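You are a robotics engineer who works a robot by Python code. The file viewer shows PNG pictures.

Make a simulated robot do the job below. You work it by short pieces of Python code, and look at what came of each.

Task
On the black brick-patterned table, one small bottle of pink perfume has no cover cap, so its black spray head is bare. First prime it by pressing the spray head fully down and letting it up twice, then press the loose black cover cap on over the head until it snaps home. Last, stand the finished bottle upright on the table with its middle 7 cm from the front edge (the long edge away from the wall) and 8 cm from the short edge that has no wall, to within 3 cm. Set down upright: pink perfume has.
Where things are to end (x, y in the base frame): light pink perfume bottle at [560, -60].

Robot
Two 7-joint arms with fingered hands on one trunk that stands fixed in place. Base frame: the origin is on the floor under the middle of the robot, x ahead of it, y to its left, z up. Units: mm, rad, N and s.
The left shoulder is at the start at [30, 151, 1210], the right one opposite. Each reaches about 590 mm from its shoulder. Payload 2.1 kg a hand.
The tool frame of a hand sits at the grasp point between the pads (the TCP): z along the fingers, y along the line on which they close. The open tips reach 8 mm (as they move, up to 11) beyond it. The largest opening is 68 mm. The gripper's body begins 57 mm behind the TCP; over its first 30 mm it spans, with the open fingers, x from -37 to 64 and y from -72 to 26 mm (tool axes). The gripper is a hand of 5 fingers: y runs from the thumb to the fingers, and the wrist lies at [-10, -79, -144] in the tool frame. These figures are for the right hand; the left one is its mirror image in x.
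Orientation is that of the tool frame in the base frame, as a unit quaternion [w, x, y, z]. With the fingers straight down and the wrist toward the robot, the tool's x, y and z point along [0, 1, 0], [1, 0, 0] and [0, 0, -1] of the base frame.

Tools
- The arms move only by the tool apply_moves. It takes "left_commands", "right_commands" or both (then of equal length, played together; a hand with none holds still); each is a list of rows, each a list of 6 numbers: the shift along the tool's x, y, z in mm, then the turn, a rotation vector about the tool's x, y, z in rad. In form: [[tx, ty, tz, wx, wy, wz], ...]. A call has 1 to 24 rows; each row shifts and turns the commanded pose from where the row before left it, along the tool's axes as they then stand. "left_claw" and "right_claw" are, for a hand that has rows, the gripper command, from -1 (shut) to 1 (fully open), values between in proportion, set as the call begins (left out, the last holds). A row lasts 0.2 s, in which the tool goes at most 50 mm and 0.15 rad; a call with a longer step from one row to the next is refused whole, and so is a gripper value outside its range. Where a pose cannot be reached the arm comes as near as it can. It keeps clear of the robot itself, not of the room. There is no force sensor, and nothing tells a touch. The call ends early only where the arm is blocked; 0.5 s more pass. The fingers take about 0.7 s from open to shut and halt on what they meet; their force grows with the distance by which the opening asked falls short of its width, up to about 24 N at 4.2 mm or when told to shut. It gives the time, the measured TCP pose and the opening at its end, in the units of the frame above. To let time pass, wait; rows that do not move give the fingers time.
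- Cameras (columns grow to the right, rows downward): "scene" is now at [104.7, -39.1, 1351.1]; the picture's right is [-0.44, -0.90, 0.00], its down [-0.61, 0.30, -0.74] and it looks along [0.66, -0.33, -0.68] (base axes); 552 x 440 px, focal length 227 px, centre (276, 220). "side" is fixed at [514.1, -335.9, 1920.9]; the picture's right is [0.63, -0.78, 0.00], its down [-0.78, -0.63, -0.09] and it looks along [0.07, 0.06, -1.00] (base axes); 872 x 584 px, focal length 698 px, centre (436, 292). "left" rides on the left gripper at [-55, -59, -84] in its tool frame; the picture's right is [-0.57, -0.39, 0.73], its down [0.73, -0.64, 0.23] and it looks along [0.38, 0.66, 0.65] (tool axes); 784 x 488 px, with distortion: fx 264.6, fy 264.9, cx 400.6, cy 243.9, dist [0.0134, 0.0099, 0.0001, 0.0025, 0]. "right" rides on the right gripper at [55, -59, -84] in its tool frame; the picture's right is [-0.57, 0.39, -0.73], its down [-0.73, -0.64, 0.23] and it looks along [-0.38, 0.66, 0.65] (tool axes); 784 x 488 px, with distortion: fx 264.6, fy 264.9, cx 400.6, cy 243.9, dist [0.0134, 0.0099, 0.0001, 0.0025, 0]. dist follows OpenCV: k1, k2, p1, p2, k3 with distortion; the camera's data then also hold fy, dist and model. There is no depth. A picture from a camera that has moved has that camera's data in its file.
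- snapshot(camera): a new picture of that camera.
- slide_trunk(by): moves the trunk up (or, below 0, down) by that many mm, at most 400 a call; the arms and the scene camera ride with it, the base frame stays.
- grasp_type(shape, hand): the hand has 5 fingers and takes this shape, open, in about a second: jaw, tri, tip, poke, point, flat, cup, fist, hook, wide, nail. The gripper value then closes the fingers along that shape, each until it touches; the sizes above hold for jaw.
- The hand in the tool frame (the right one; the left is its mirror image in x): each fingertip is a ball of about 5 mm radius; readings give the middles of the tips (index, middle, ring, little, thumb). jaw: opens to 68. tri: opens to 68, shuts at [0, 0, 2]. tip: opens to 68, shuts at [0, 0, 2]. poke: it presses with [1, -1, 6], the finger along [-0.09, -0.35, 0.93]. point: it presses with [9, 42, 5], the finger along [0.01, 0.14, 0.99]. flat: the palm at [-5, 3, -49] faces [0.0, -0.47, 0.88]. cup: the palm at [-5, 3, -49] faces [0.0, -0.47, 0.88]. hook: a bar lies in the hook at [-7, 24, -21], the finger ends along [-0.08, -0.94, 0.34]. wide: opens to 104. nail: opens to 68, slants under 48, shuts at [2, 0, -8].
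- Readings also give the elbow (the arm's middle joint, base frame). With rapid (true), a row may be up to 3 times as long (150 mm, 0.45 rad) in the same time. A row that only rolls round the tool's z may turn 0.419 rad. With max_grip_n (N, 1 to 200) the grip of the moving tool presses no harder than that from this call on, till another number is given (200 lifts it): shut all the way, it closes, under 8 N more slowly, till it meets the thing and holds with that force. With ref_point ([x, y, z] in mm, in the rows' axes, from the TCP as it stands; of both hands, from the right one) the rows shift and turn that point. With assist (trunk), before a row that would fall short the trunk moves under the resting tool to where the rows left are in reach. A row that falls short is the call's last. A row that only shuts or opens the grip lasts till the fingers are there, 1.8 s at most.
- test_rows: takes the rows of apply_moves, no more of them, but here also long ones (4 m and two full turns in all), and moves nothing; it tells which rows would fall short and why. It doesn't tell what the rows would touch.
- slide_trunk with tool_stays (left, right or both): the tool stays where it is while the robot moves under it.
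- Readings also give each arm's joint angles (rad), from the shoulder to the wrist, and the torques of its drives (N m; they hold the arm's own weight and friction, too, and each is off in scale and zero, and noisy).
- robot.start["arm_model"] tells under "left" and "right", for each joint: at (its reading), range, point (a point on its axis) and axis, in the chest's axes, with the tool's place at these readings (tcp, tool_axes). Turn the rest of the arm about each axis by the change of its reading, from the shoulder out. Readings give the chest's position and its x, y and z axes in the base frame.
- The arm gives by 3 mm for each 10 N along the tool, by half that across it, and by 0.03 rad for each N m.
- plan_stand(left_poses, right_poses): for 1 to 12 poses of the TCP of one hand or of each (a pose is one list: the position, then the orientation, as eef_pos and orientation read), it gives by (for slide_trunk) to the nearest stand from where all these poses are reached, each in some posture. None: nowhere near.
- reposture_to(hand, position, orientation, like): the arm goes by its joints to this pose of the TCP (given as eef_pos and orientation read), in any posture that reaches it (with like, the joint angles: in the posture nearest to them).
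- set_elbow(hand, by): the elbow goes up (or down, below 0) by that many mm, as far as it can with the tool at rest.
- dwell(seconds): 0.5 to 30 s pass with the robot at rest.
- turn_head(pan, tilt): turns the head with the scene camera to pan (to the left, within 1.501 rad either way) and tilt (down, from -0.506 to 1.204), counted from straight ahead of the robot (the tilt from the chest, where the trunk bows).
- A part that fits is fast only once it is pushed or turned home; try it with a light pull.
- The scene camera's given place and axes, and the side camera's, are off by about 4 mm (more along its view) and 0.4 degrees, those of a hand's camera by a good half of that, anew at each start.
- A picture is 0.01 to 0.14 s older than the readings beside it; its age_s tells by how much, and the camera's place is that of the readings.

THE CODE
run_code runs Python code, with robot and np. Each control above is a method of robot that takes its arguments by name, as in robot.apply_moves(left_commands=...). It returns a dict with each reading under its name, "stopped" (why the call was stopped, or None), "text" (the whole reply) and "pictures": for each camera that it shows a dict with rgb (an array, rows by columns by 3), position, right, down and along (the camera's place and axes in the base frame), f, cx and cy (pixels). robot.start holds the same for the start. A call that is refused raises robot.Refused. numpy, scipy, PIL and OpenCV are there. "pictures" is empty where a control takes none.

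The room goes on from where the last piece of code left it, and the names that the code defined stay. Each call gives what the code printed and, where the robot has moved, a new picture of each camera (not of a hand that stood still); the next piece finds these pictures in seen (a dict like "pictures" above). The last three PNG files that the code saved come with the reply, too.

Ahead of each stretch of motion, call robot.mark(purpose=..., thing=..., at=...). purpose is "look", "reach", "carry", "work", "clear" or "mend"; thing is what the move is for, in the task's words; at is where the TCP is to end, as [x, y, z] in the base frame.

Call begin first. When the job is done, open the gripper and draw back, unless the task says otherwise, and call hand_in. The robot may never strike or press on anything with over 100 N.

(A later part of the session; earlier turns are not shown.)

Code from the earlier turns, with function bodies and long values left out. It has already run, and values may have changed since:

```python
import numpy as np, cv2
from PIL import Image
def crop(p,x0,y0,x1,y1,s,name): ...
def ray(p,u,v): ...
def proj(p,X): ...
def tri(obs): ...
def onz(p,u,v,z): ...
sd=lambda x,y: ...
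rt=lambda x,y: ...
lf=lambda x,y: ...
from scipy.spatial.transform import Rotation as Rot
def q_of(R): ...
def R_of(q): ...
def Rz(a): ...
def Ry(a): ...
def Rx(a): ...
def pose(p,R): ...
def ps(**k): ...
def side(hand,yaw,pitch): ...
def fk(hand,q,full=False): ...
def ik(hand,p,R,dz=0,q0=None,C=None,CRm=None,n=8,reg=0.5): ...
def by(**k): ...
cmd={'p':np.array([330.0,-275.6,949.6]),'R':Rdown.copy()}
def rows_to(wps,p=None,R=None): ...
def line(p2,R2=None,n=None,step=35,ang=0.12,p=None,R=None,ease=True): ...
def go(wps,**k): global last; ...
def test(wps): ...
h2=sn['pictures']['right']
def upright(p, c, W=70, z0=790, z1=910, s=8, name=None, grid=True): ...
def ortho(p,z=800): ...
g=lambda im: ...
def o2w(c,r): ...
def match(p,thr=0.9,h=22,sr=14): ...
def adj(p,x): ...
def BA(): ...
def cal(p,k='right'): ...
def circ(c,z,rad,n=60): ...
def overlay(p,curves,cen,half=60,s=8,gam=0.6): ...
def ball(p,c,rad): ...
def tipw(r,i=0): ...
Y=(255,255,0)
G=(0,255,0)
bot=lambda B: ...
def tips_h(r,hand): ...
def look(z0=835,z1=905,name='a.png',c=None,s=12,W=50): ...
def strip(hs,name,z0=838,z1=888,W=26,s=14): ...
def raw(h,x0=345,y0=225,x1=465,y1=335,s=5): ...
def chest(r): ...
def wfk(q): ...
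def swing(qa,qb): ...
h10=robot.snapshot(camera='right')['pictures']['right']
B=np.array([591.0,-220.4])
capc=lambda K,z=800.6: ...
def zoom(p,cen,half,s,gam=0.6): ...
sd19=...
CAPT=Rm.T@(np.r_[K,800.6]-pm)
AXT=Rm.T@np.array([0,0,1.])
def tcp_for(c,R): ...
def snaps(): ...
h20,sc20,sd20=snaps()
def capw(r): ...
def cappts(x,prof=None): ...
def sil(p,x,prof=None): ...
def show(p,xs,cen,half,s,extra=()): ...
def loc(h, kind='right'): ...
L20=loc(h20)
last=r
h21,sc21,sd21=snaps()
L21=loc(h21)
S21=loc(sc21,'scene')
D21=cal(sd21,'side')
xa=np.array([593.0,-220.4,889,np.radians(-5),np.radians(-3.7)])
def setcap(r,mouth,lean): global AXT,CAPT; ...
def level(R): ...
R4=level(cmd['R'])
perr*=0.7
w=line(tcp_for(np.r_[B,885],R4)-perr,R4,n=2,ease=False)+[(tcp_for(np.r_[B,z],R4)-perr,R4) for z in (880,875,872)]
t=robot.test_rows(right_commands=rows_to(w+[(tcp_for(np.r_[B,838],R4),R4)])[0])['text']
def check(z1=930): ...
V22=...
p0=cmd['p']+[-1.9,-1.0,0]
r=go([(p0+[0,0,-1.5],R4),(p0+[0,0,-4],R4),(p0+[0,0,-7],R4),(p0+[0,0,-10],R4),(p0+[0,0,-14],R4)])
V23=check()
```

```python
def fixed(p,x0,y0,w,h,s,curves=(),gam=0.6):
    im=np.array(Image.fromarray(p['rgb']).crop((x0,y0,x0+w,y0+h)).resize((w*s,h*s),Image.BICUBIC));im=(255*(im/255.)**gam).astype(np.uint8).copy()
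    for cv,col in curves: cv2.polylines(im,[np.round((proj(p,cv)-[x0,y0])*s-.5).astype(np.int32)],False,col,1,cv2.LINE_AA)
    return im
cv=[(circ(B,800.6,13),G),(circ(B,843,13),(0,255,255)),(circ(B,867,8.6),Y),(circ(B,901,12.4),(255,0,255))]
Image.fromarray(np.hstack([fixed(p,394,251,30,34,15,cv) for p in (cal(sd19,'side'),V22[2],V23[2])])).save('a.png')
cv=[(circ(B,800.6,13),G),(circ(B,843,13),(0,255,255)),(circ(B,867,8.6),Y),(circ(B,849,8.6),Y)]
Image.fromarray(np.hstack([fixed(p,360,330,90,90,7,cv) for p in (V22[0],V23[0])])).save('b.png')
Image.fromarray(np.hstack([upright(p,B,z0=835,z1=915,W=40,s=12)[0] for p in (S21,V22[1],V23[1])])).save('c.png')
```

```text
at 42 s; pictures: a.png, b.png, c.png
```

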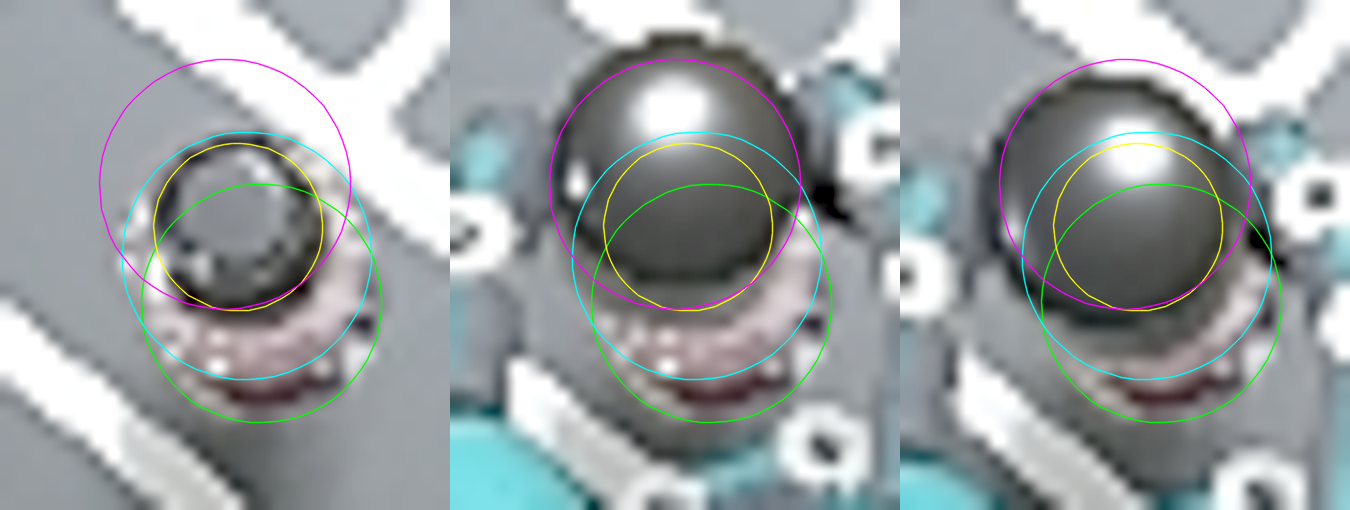

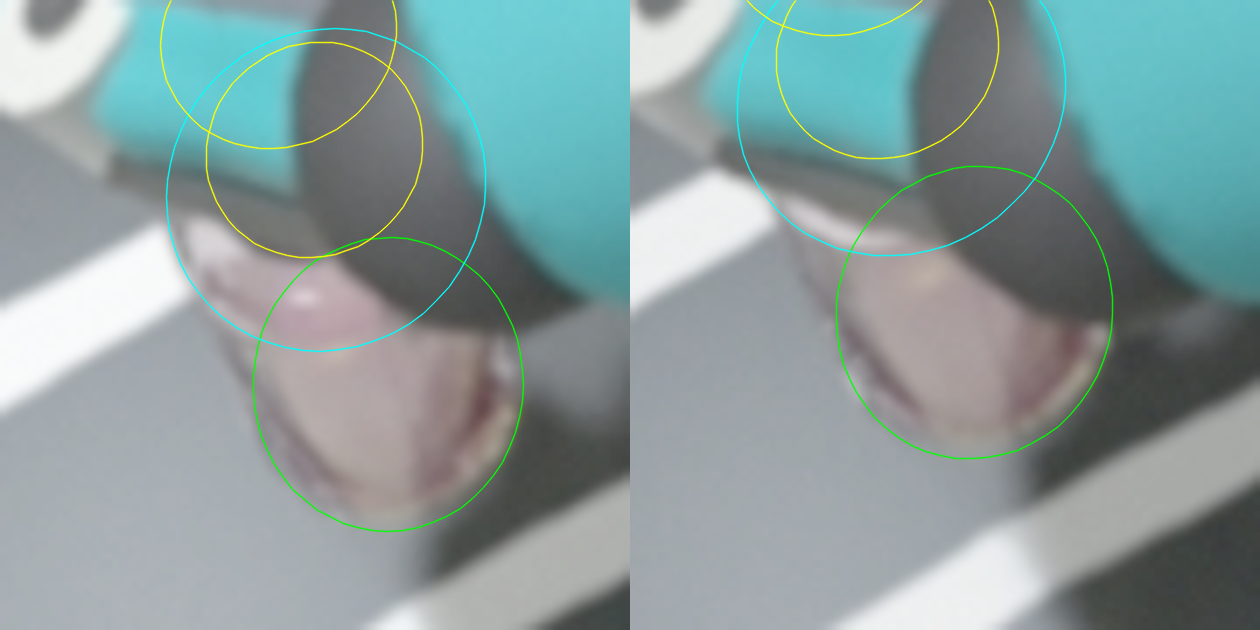

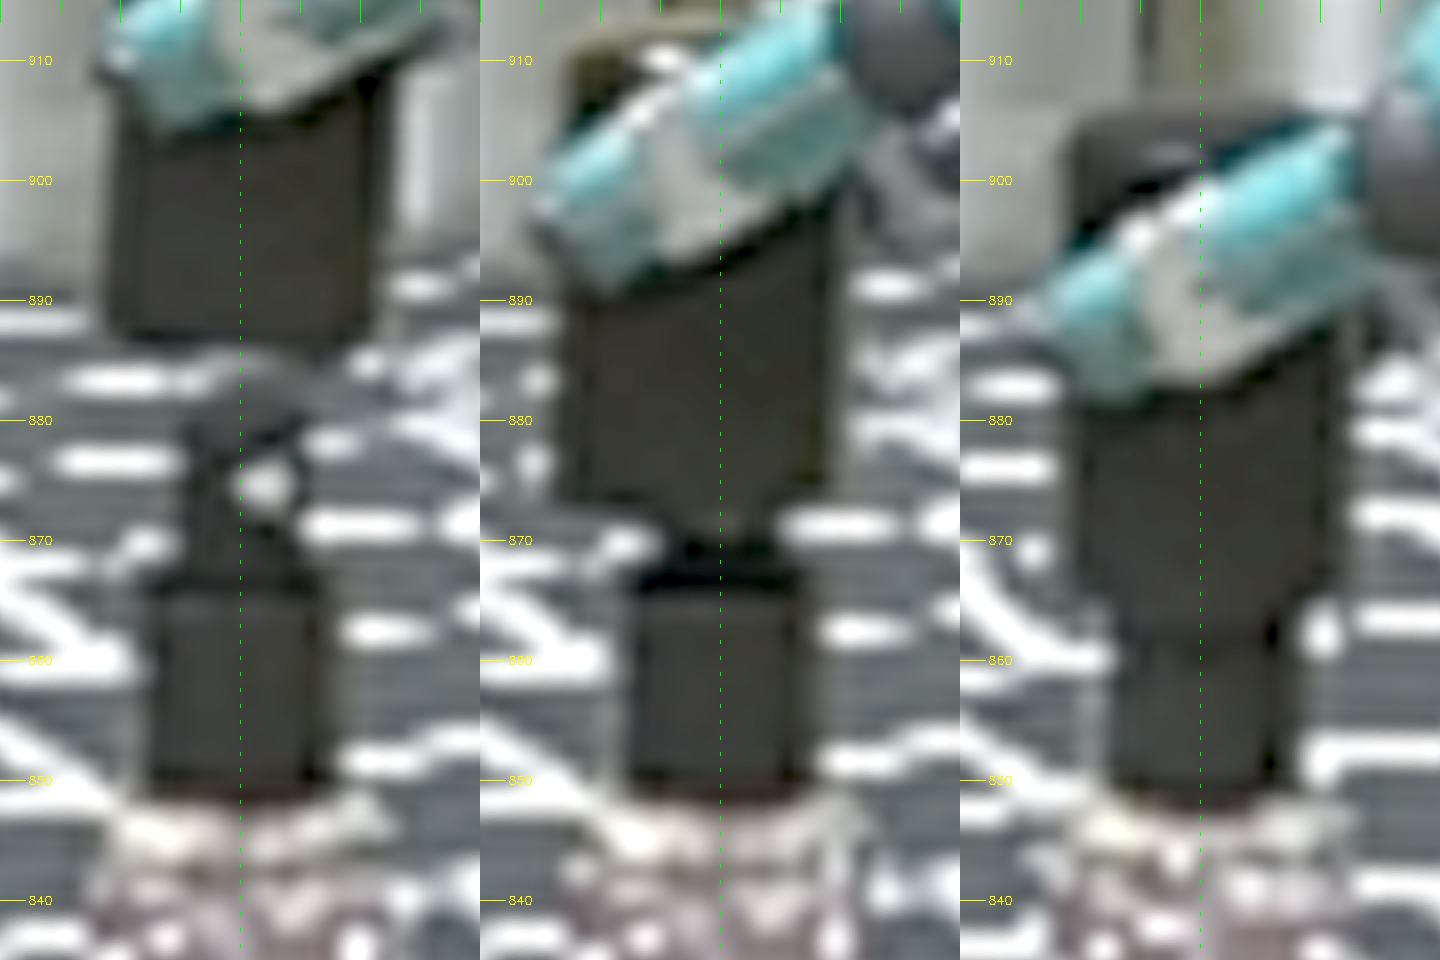

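```python
robot.mark(purpose="mend",thing="loose black cover cap",at=[591,-221,894])
p1=cmd['p'].copy()
r=go([(p1+[0,0,4],R4),(p1+[0.3,0,7.5],R4),(p1+[1.3,-0.3,8.5],R4),(p1+[1.3,-0.3,8.5],R4),(p1+[1.3,-0.3,8.5],R4)])
def check2(zm,name='a'):
    h,s_,d_=snaps();Lh=loc(h);Ls=loc(s_,'scene');Ld=cal(d_,'side')
    m,ax=capw(last);print('cap model',m.round(1),np.degrees(ax[:2]).round(1))
    x=np.r_[B,zm,0,0]
    cv=[(circ(B,zm,12.4),Y),(circ(B,zm+34,12.4),(255,0,255))]
    Image.fromarray(np.hstack([fixed(Ld,394,251,30,32,20,cv),show(Lh,[x],x[:3]+[0,0,18],64,5)])).save('a.png')
    Image.fromarray(np.hstack([upright(Ls,B,z0=790,z1=920,W=50,s=8)[0],upright(Lh,B,z0=790,z1=920,W=50,s=8)[0]])).save('b.png')
    return Lh,Ls,Ld
V24=check2(869)
```

```text
t 43.6 stop None pos [592.3, -221.8, 894.4] err [1.9 0.1 1.2] rot [-0.     0.002  0.001] w 18.5
  tips [[5.1, 11.9, 1.3], [-5.2, 15.0, 3.5], [-16.3, -3.3, -43.6], [-23.5, -3.6, -45.7], [-1.6, -17.1, 2.1]] 
  q [-0.834, 2.426, 1.124, 1.028, 1.564, -0.562, 1.686] tau [5.15, 0.8, 2.2, -0.99, -0.21, 0.3, 0.04] chest [60.1, -0.6, 862.6]
right 15 [-1.8520e-01 -1.2449e+00 -8.9580e-01  1.3000e-03  1.0000e-03  8.0000e-04]
scene 27 [ 5.330e-02  1.455e-01 -2.093e-01  2.000e-04  2.000e-04  2.000e-04]
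cap model [ 591.8 -220.9  867.7] [0.1 0. ]
at 44 s; pictures: scene, right, side, a.png, b.png
```

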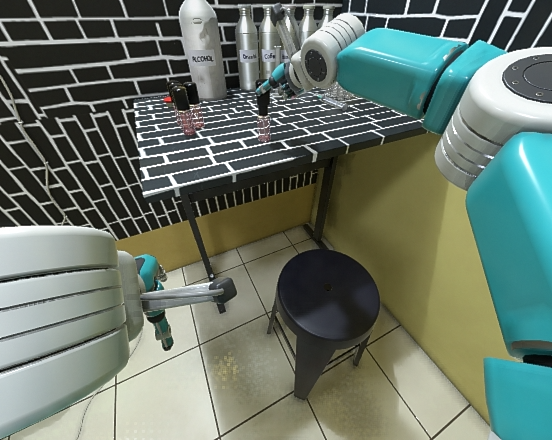

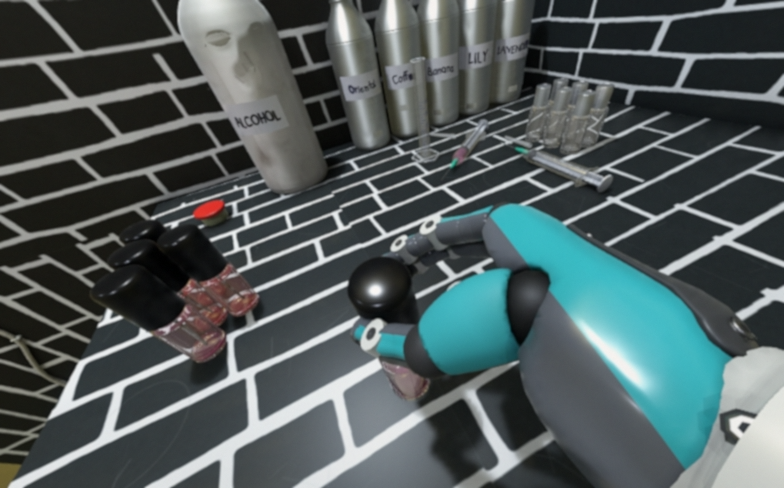

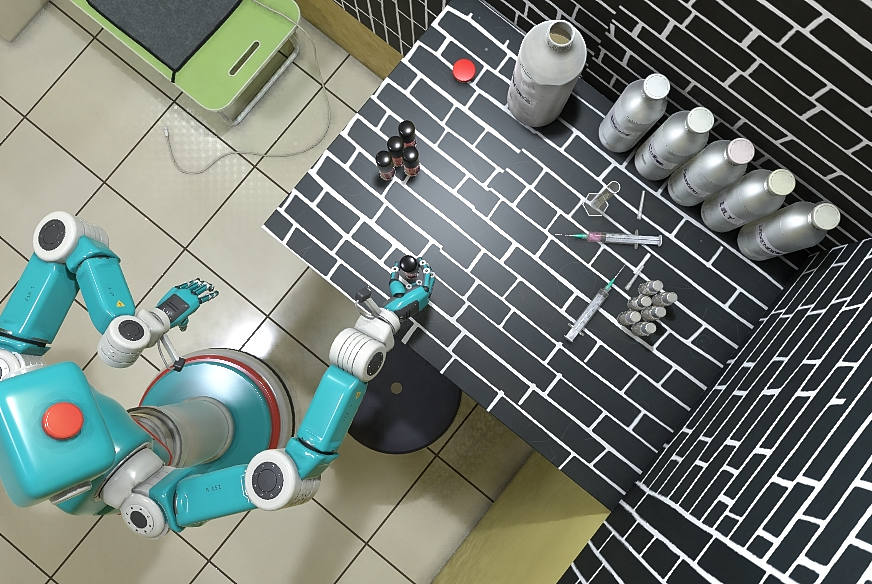

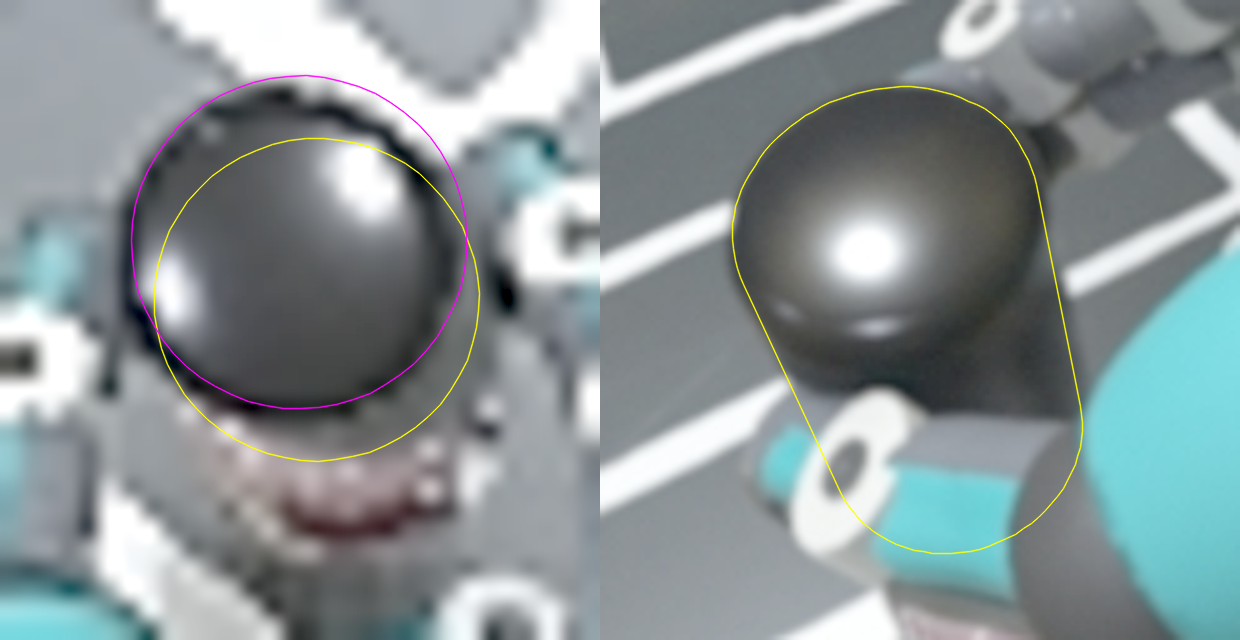

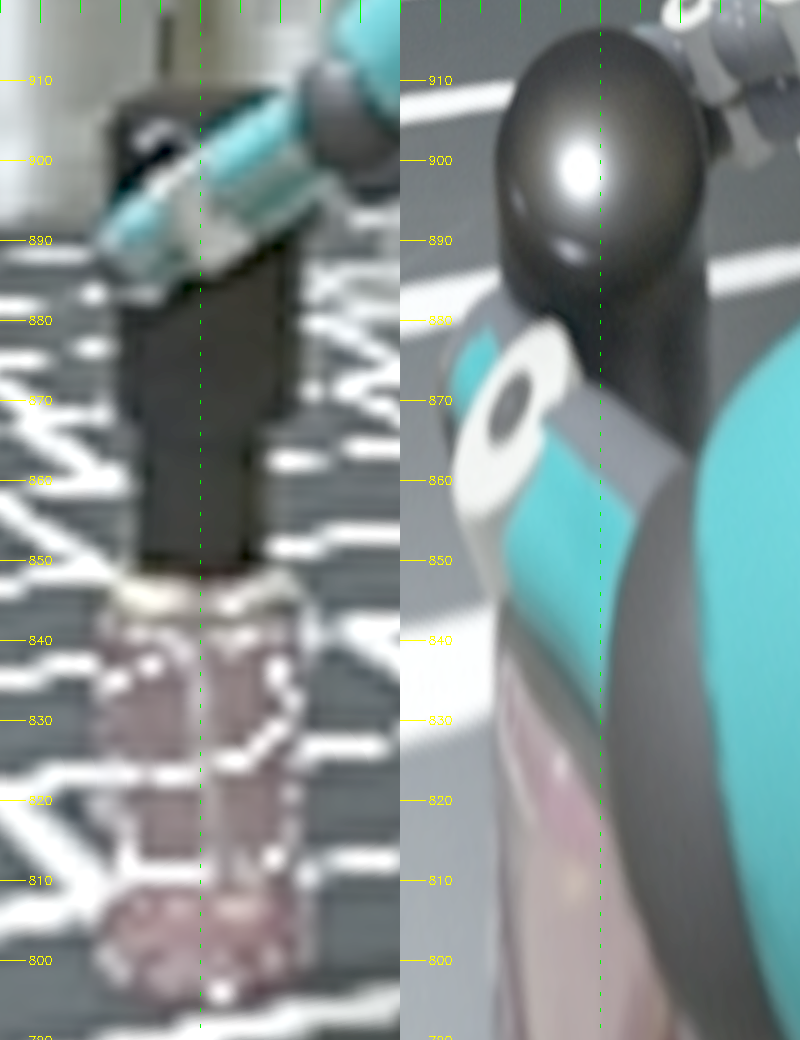

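```python
r=robot.dwell(seconds=1.0);last=r;print(r['right_eef_pos'],r['right_fingertips'],r['right_width'],r['right_joint torques'])
V25=check2(869)
```

```text
[592.3, -221.9, 894.4] [[5.4, 13.3, 2.9], [-5.2, 15.0, 3.5], [-16.3, -3.3, -43.6], [-23.5, -3.6, -45.7], [-0.2, -17.1, 2.2]] 17.9 [4.9, 1.13, 2.27, -1.11, -0.19, 0.28, 0.01]
right 15 [-1.4240e-01 -1.2303e+00 -8.2180e-01  1.4000e-03  1.1000e-03  8.0000e-04]
scene 27 [ 4.560e-02  1.404e-01 -2.044e-01  2.000e-04  2.000e-04  2.000e-04]
cap model [ 591.8 -221.   867.7] [0.1 0. ]
at 45 s; pictures: scene, side, a.png, b.png
```

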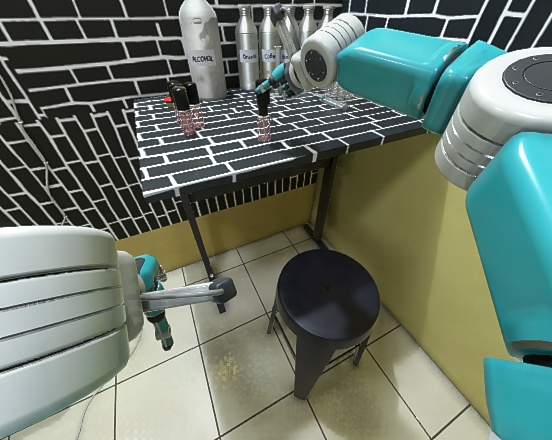

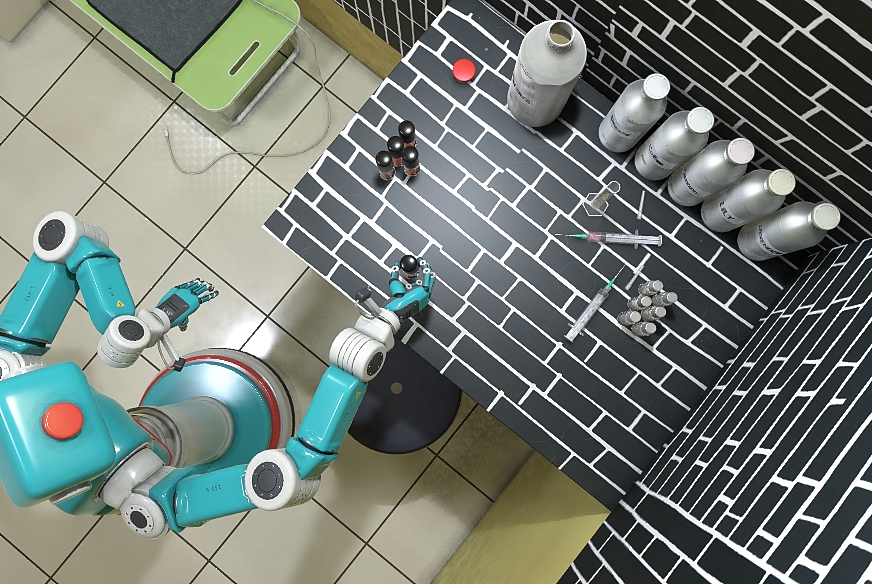

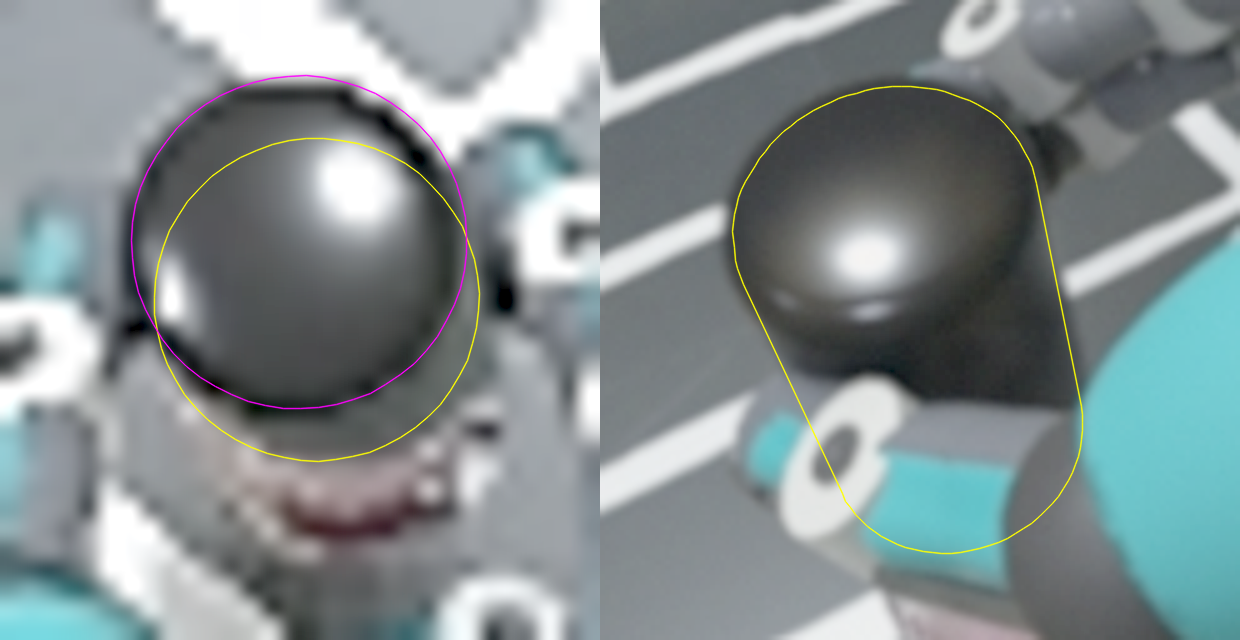

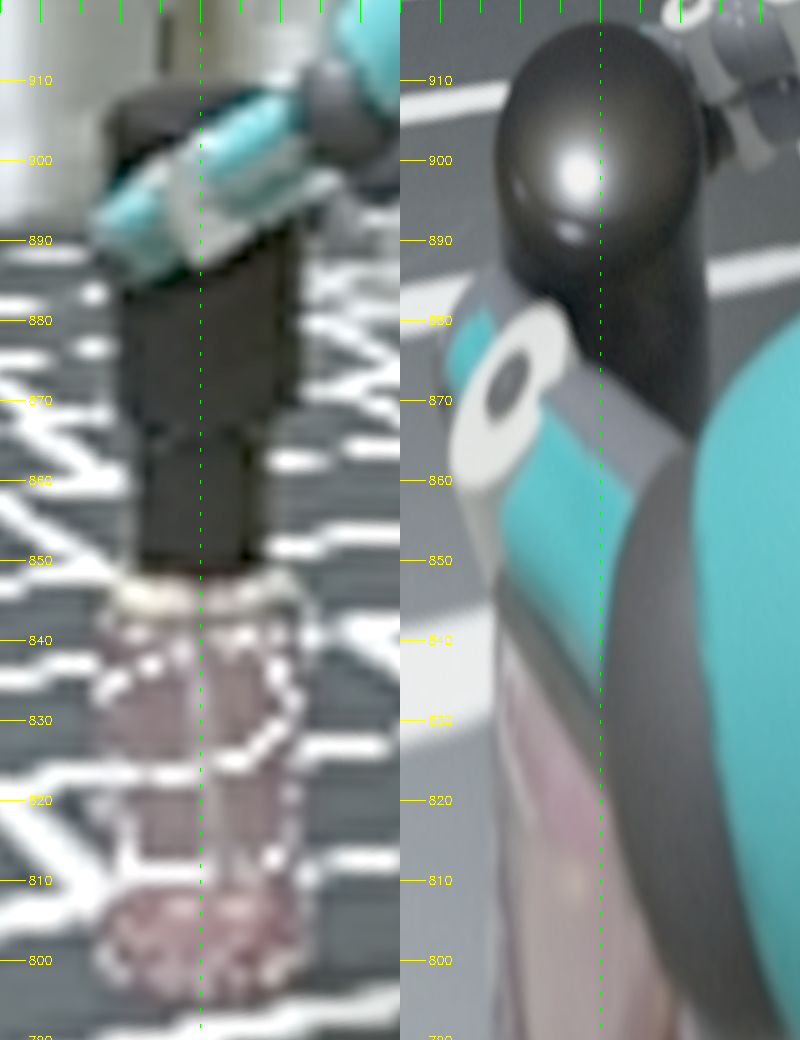

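```python
robot.mark(purpose="work",thing="loose black cover cap",at=[592,-221,876])
p2=cmd['p']+[0.6,0.8,0]
r=go([(p2+[0,0,-0.3],R4),(p2+[0,0,-1.5],R4),(p2+[0,0,-3],R4),(p2+[0.1,0,-4.5],R4),(p2+[0.2,0,-6],R4),(p2+[0.3,0,-7.5],R4)])
V26=check2(862)
```

```text
t 46.3 stop None pos [591.9, -220.6, 885.6] err [ 0.6  0.5 -0.1] rot [0.002 0.003 0.001] w 17.8
  tips [[5.4, 13.3, 2.9], [-5.2, 15.0, 3.5], [-16.3, -3.3, -43.6], [-23.5, -3.6, -45.7], [-0.2, -17.1, 2.2]] 
  q [-0.843, 2.419, 1.105, 1.052, 1.532, -0.538, 1.728] tau [4.76, 0.71, 2.15, -0.96, -0.23, 0.3, 0.03] chest [60.1, -0.6, 862.6]
right 16 [-6.3260e-01  4.7260e-01 -1.1962e+00  9.0000e-04  1.0000e-03 -1.0000e-04]
scene 27 [ 2.960e-02  1.131e-01 -1.850e-01  2.000e-04  1.000e-04  2.000e-04]
cap model [ 591.3 -219.6  858.9] [ 0.2 -0.1]
at 46 s; pictures: scene, right, side, a.png, b.png
```

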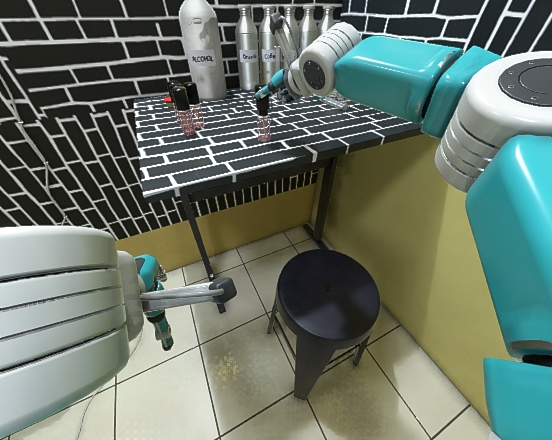

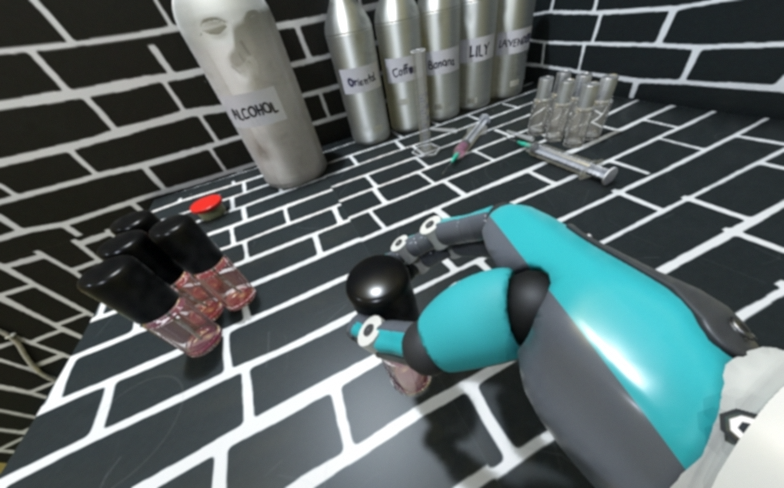

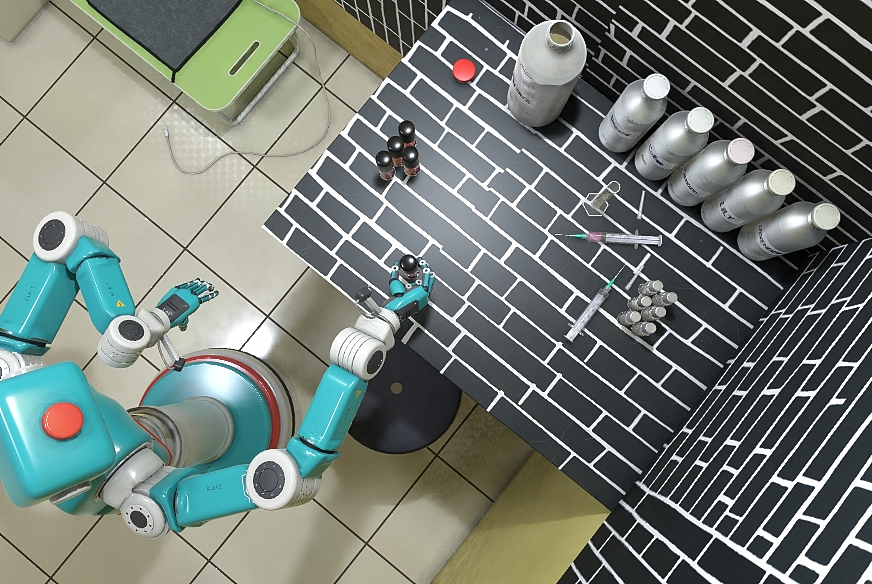

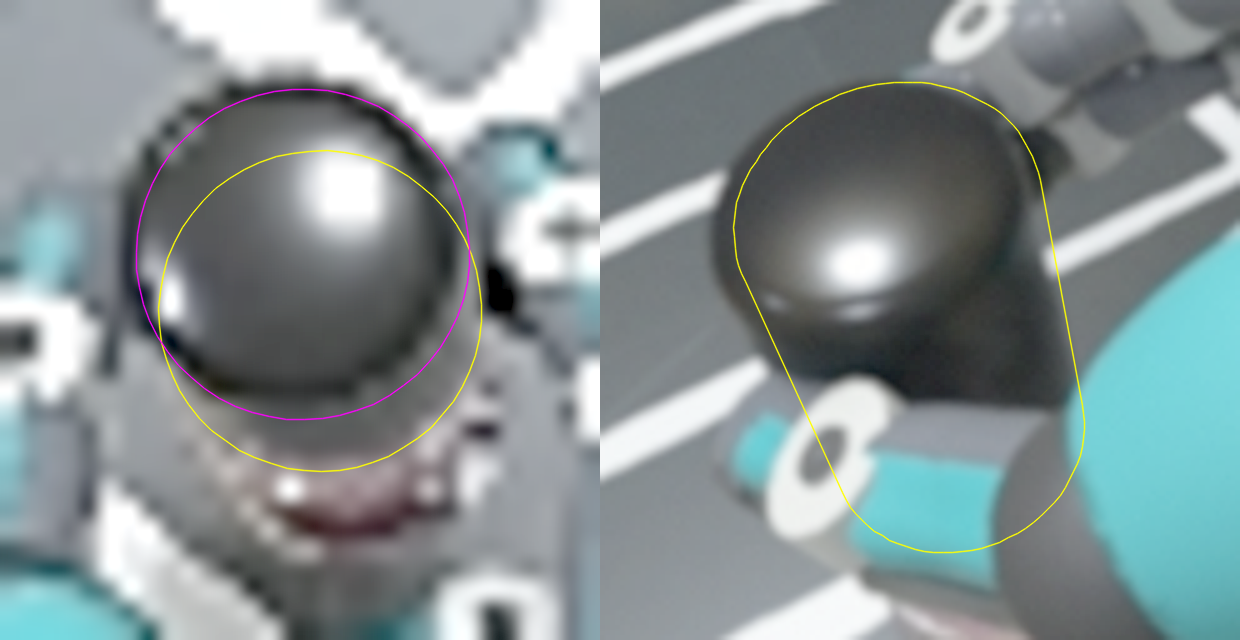

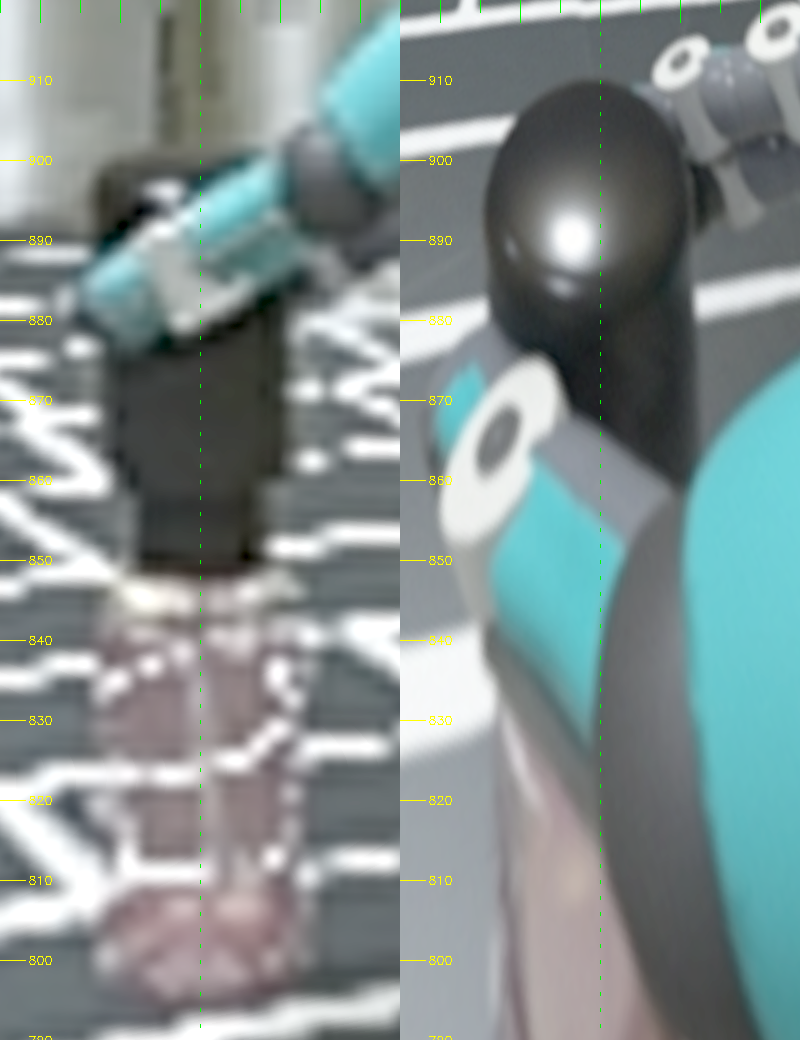

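```python
p3=cmd['p'].copy()
r=go([(p3+[0.1,-0.5,-3],R4),(p3+[0.2,-0.8,-6.5],R4),(p3+[0.4,-0.8,-10],R4),(p3+[0.9,-0.9,-13],R4),(p3+[1.4,-1.0,-15.5],R4),(p3+[1.8,-1.0,-17],R4)])
V27=check2(850)
```

```text
t 47.7 stop None pos [590.7, -222.3, 871.9] err [-2.4 -0.2  3.2] rot [ 0.003 -0.003 -0.001] w 18.4
  tips [[5.4, 13.3, 2.9], [-6.1, 13.5, 2.3], [-16.3, -3.3, -43.6], [-23.5, -3.6, -45.7], [1.6, -16.1, 2.5]] 
  q [-0.869, 2.41, 1.084, 1.068, 1.496, -0.49, 1.772] tau [1.15, 1.35, -0.04, 0.09, -0.17, -0.59, -0.12] chest [58.9, -1.5, 862.7]
right 15 [-6.458e-01  2.458e-01 -5.005e-01  7.000e-04  4.000e-04  1.000e-03]
scene 26 [ 0.0386  0.1018 -0.1839  0.0002  0.0003  0.0002]
cap model [ 590.3 -221.3  845.2] [-0.2 -0.2]
at 48 s; pictures: scene, right, side, a.png, b.png
```

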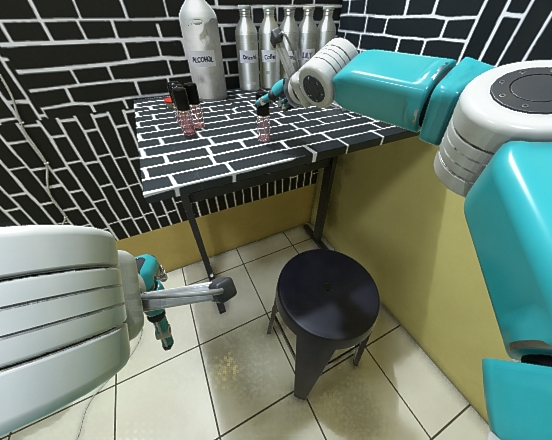

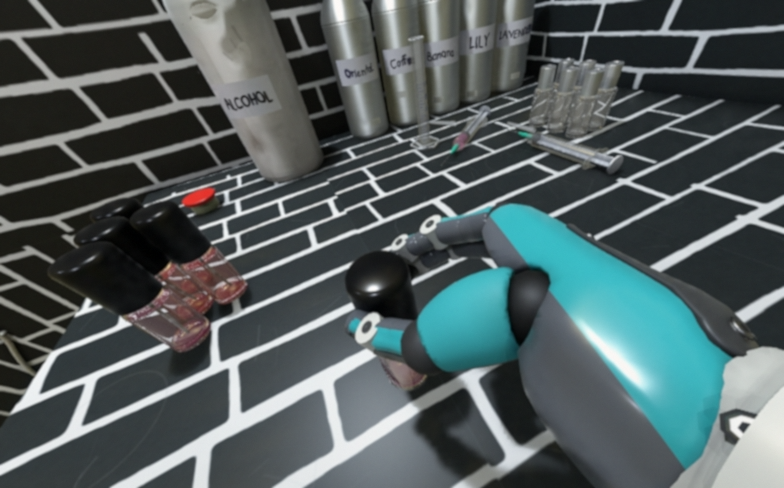

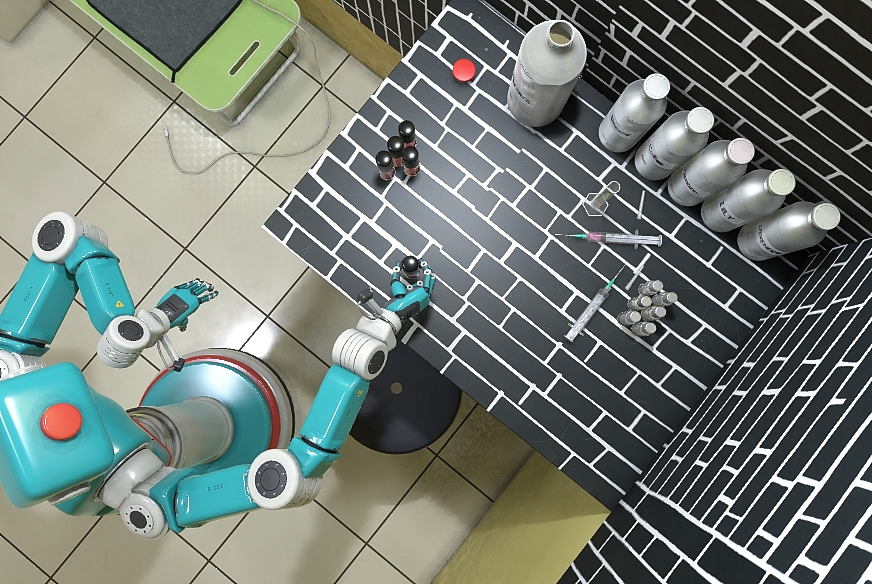

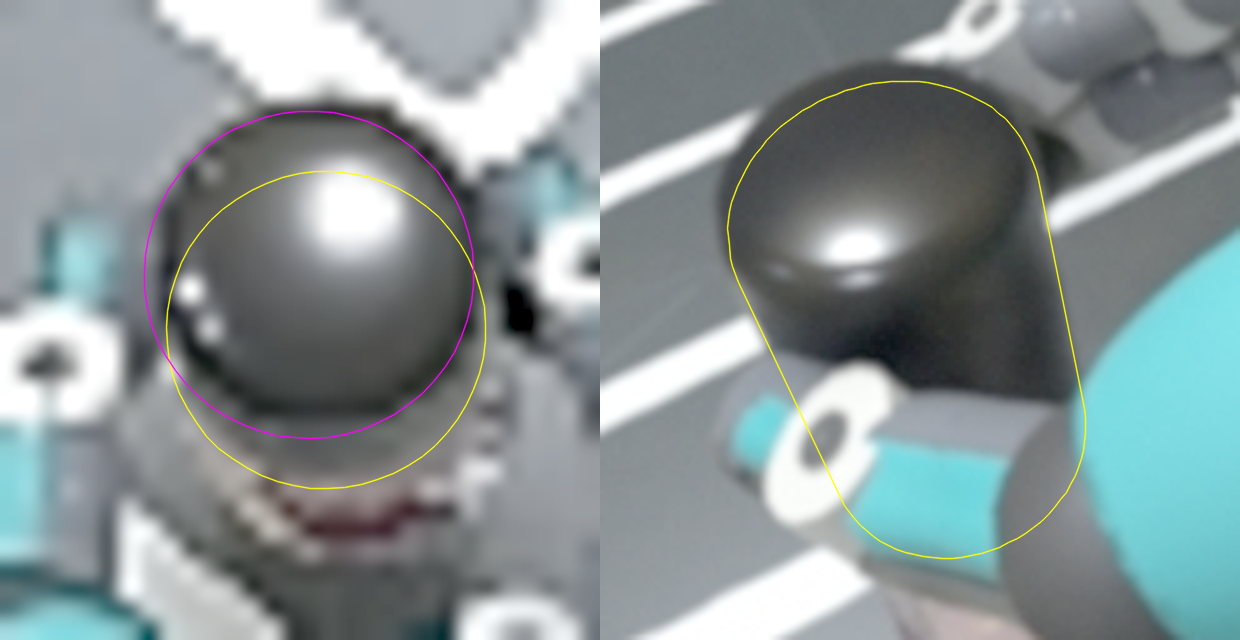

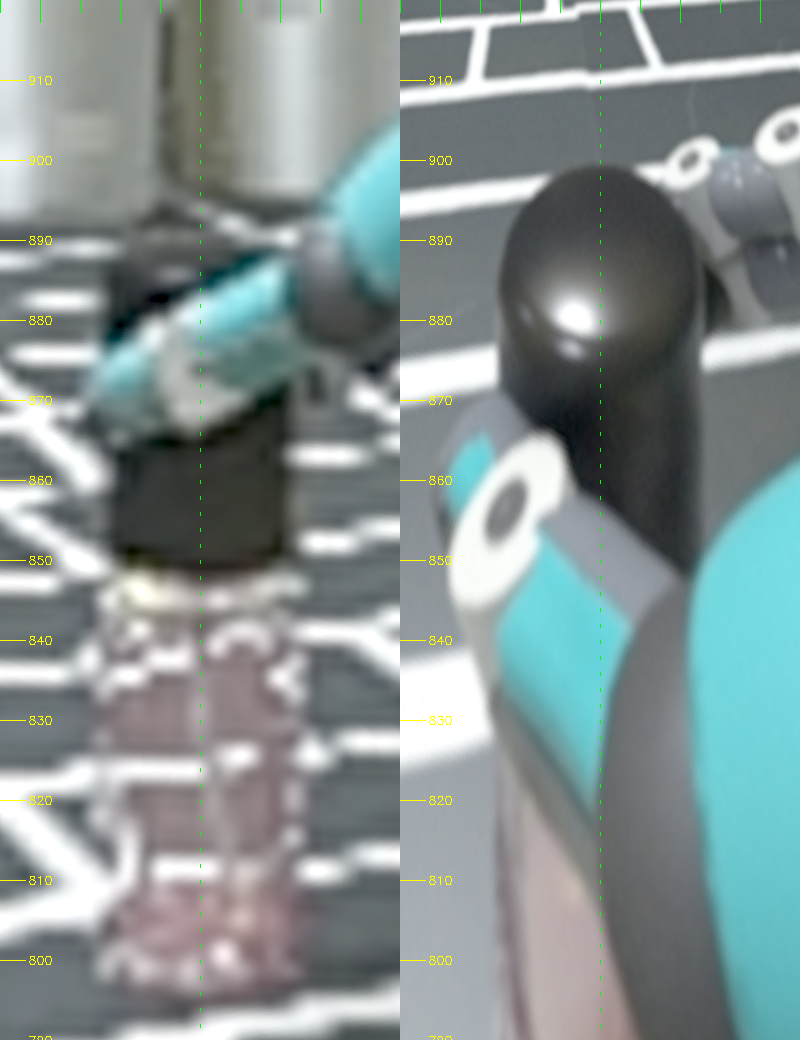

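```python
Ld=V27[2]
Ks=[onz(Ld,u,v,884)[:2] for u,v in ((385,159),(412,155.5),(395.5,145),(407,129.5))]
print(np.round(Ks,1))
Image.fromarray(fixed(Ld,368,112,60,76,12,[(circ(k,884,12.4),Y) for k in Ks])).save('a.png')
L2=loc(h2);L10=loc(h10)
ims=[upright(p,Ks[0],z0=785,z1=905,W=44,s=8)[0] for p in (L2,L10,V27[0],V27[1])]
Image.fromarray(np.hstack(ims)).save('b.png')
```

```text
[[ 693.7  -89. ]
 [ 723.8 -117.6]
 [ 720.7  -87.7]
 [ 750.5  -86. ]]
right 22 [ 8.294e-01 -8.052e-01  1.510e-02 -0.000e+00  5.000e-04  6.000e-04]
right 23 [-4.780e-02 -2.483e-01  7.800e-02  3.000e-04 -1.000e-04  3.000e-04]
at 48 s; pictures: a.png, b.png
```

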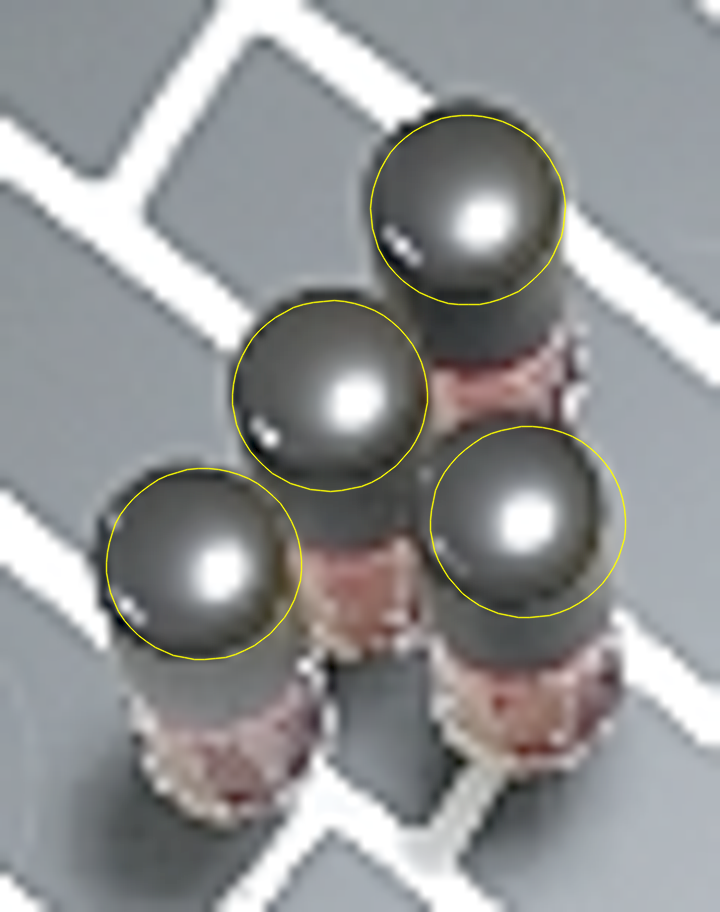

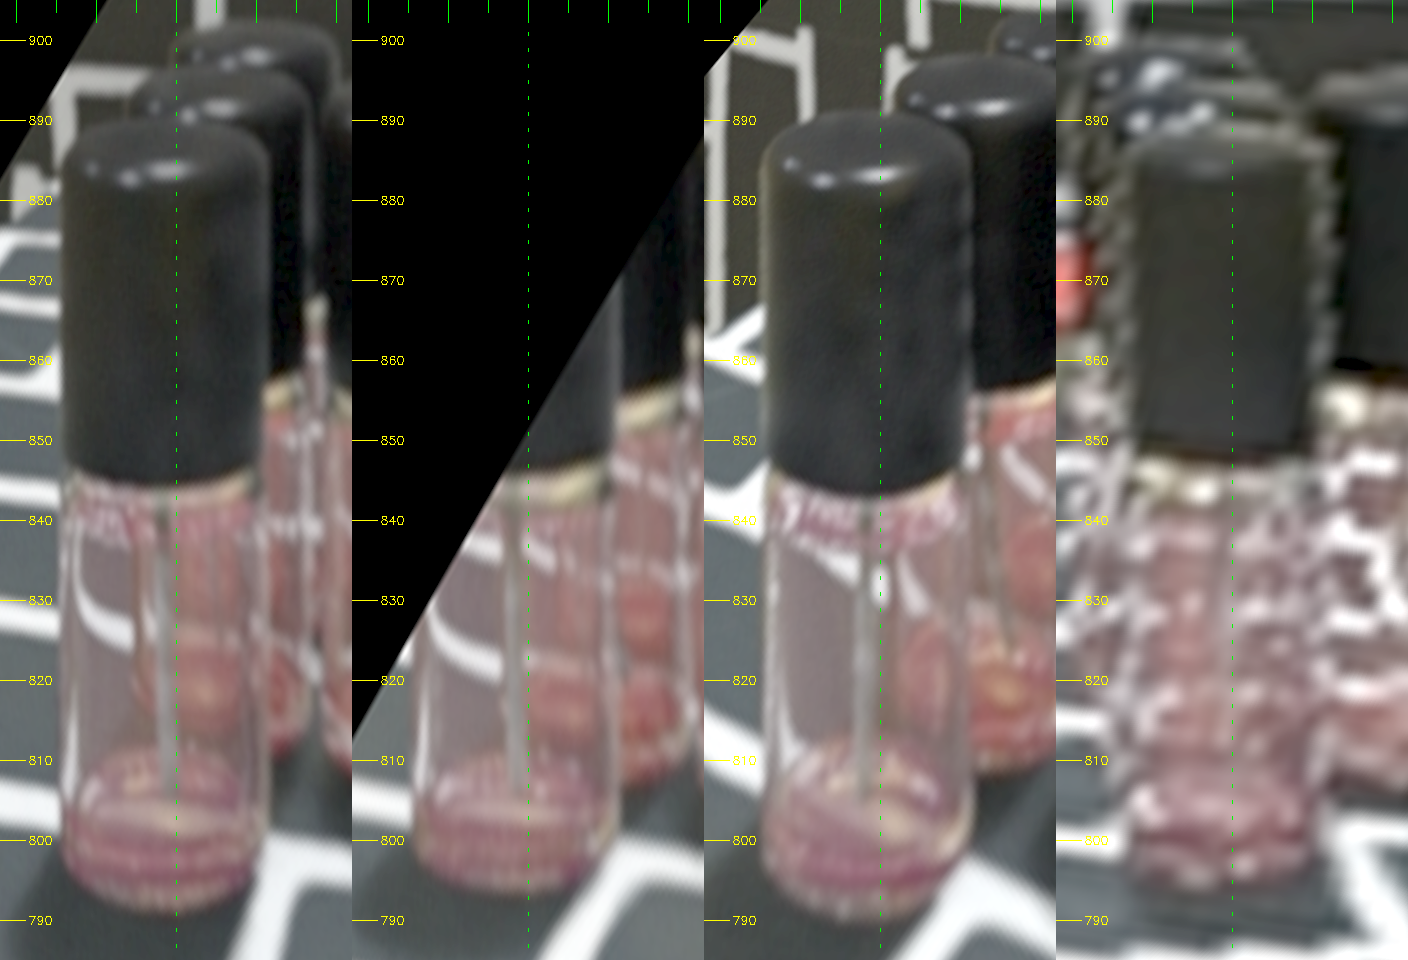

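```python
p4=cmd['p'].copy()
r=go([(p4+[0.1,0,-0.5],R4),(p4+[0.4,0,-2],R4),(p4+[0.8,0,-3.5],R4),(p4+[1.1,0,-5],R4),(p4+[1.4,0,-6.5],R4)],right_claw=-1,max_grip_n=15)
V28=check2(850)
```

```text
t 49.0 stop None pos [592.0, -221.1, 869.8] err [-2.5  1.   7.6] rot [ 0.001 -0.007  0.   ] w 16.5
  tips [[6.4, 12.7, 2.2], [-6.1, 13.5, 2.3], [-16.3, -3.3, -43.6], [-23.5, -3.6, -45.7], [1.9, -16.1, 2.5]] 
  q [-0.883, 2.412, 1.079, 1.066, 1.484, -0.471, 1.785] tau [-4.26, 1.34, -3.46, 1.48, 0.02, -2.14, -0.39] chest [57.0, 0.3, 862.8]
right 16 [-9.350e-01 -8.631e-01 -9.235e-01 -7.000e-04  1.400e-03  2.000e-04]
scene 26 [ 0.0825 -0.0433  0.0899  0.     -0.0002  0.0001]
cap model [ 591.7 -220.2  843.1] [-0.4 -0.1]
at 49 s; pictures: scene, right, side, a.png, b.png
```

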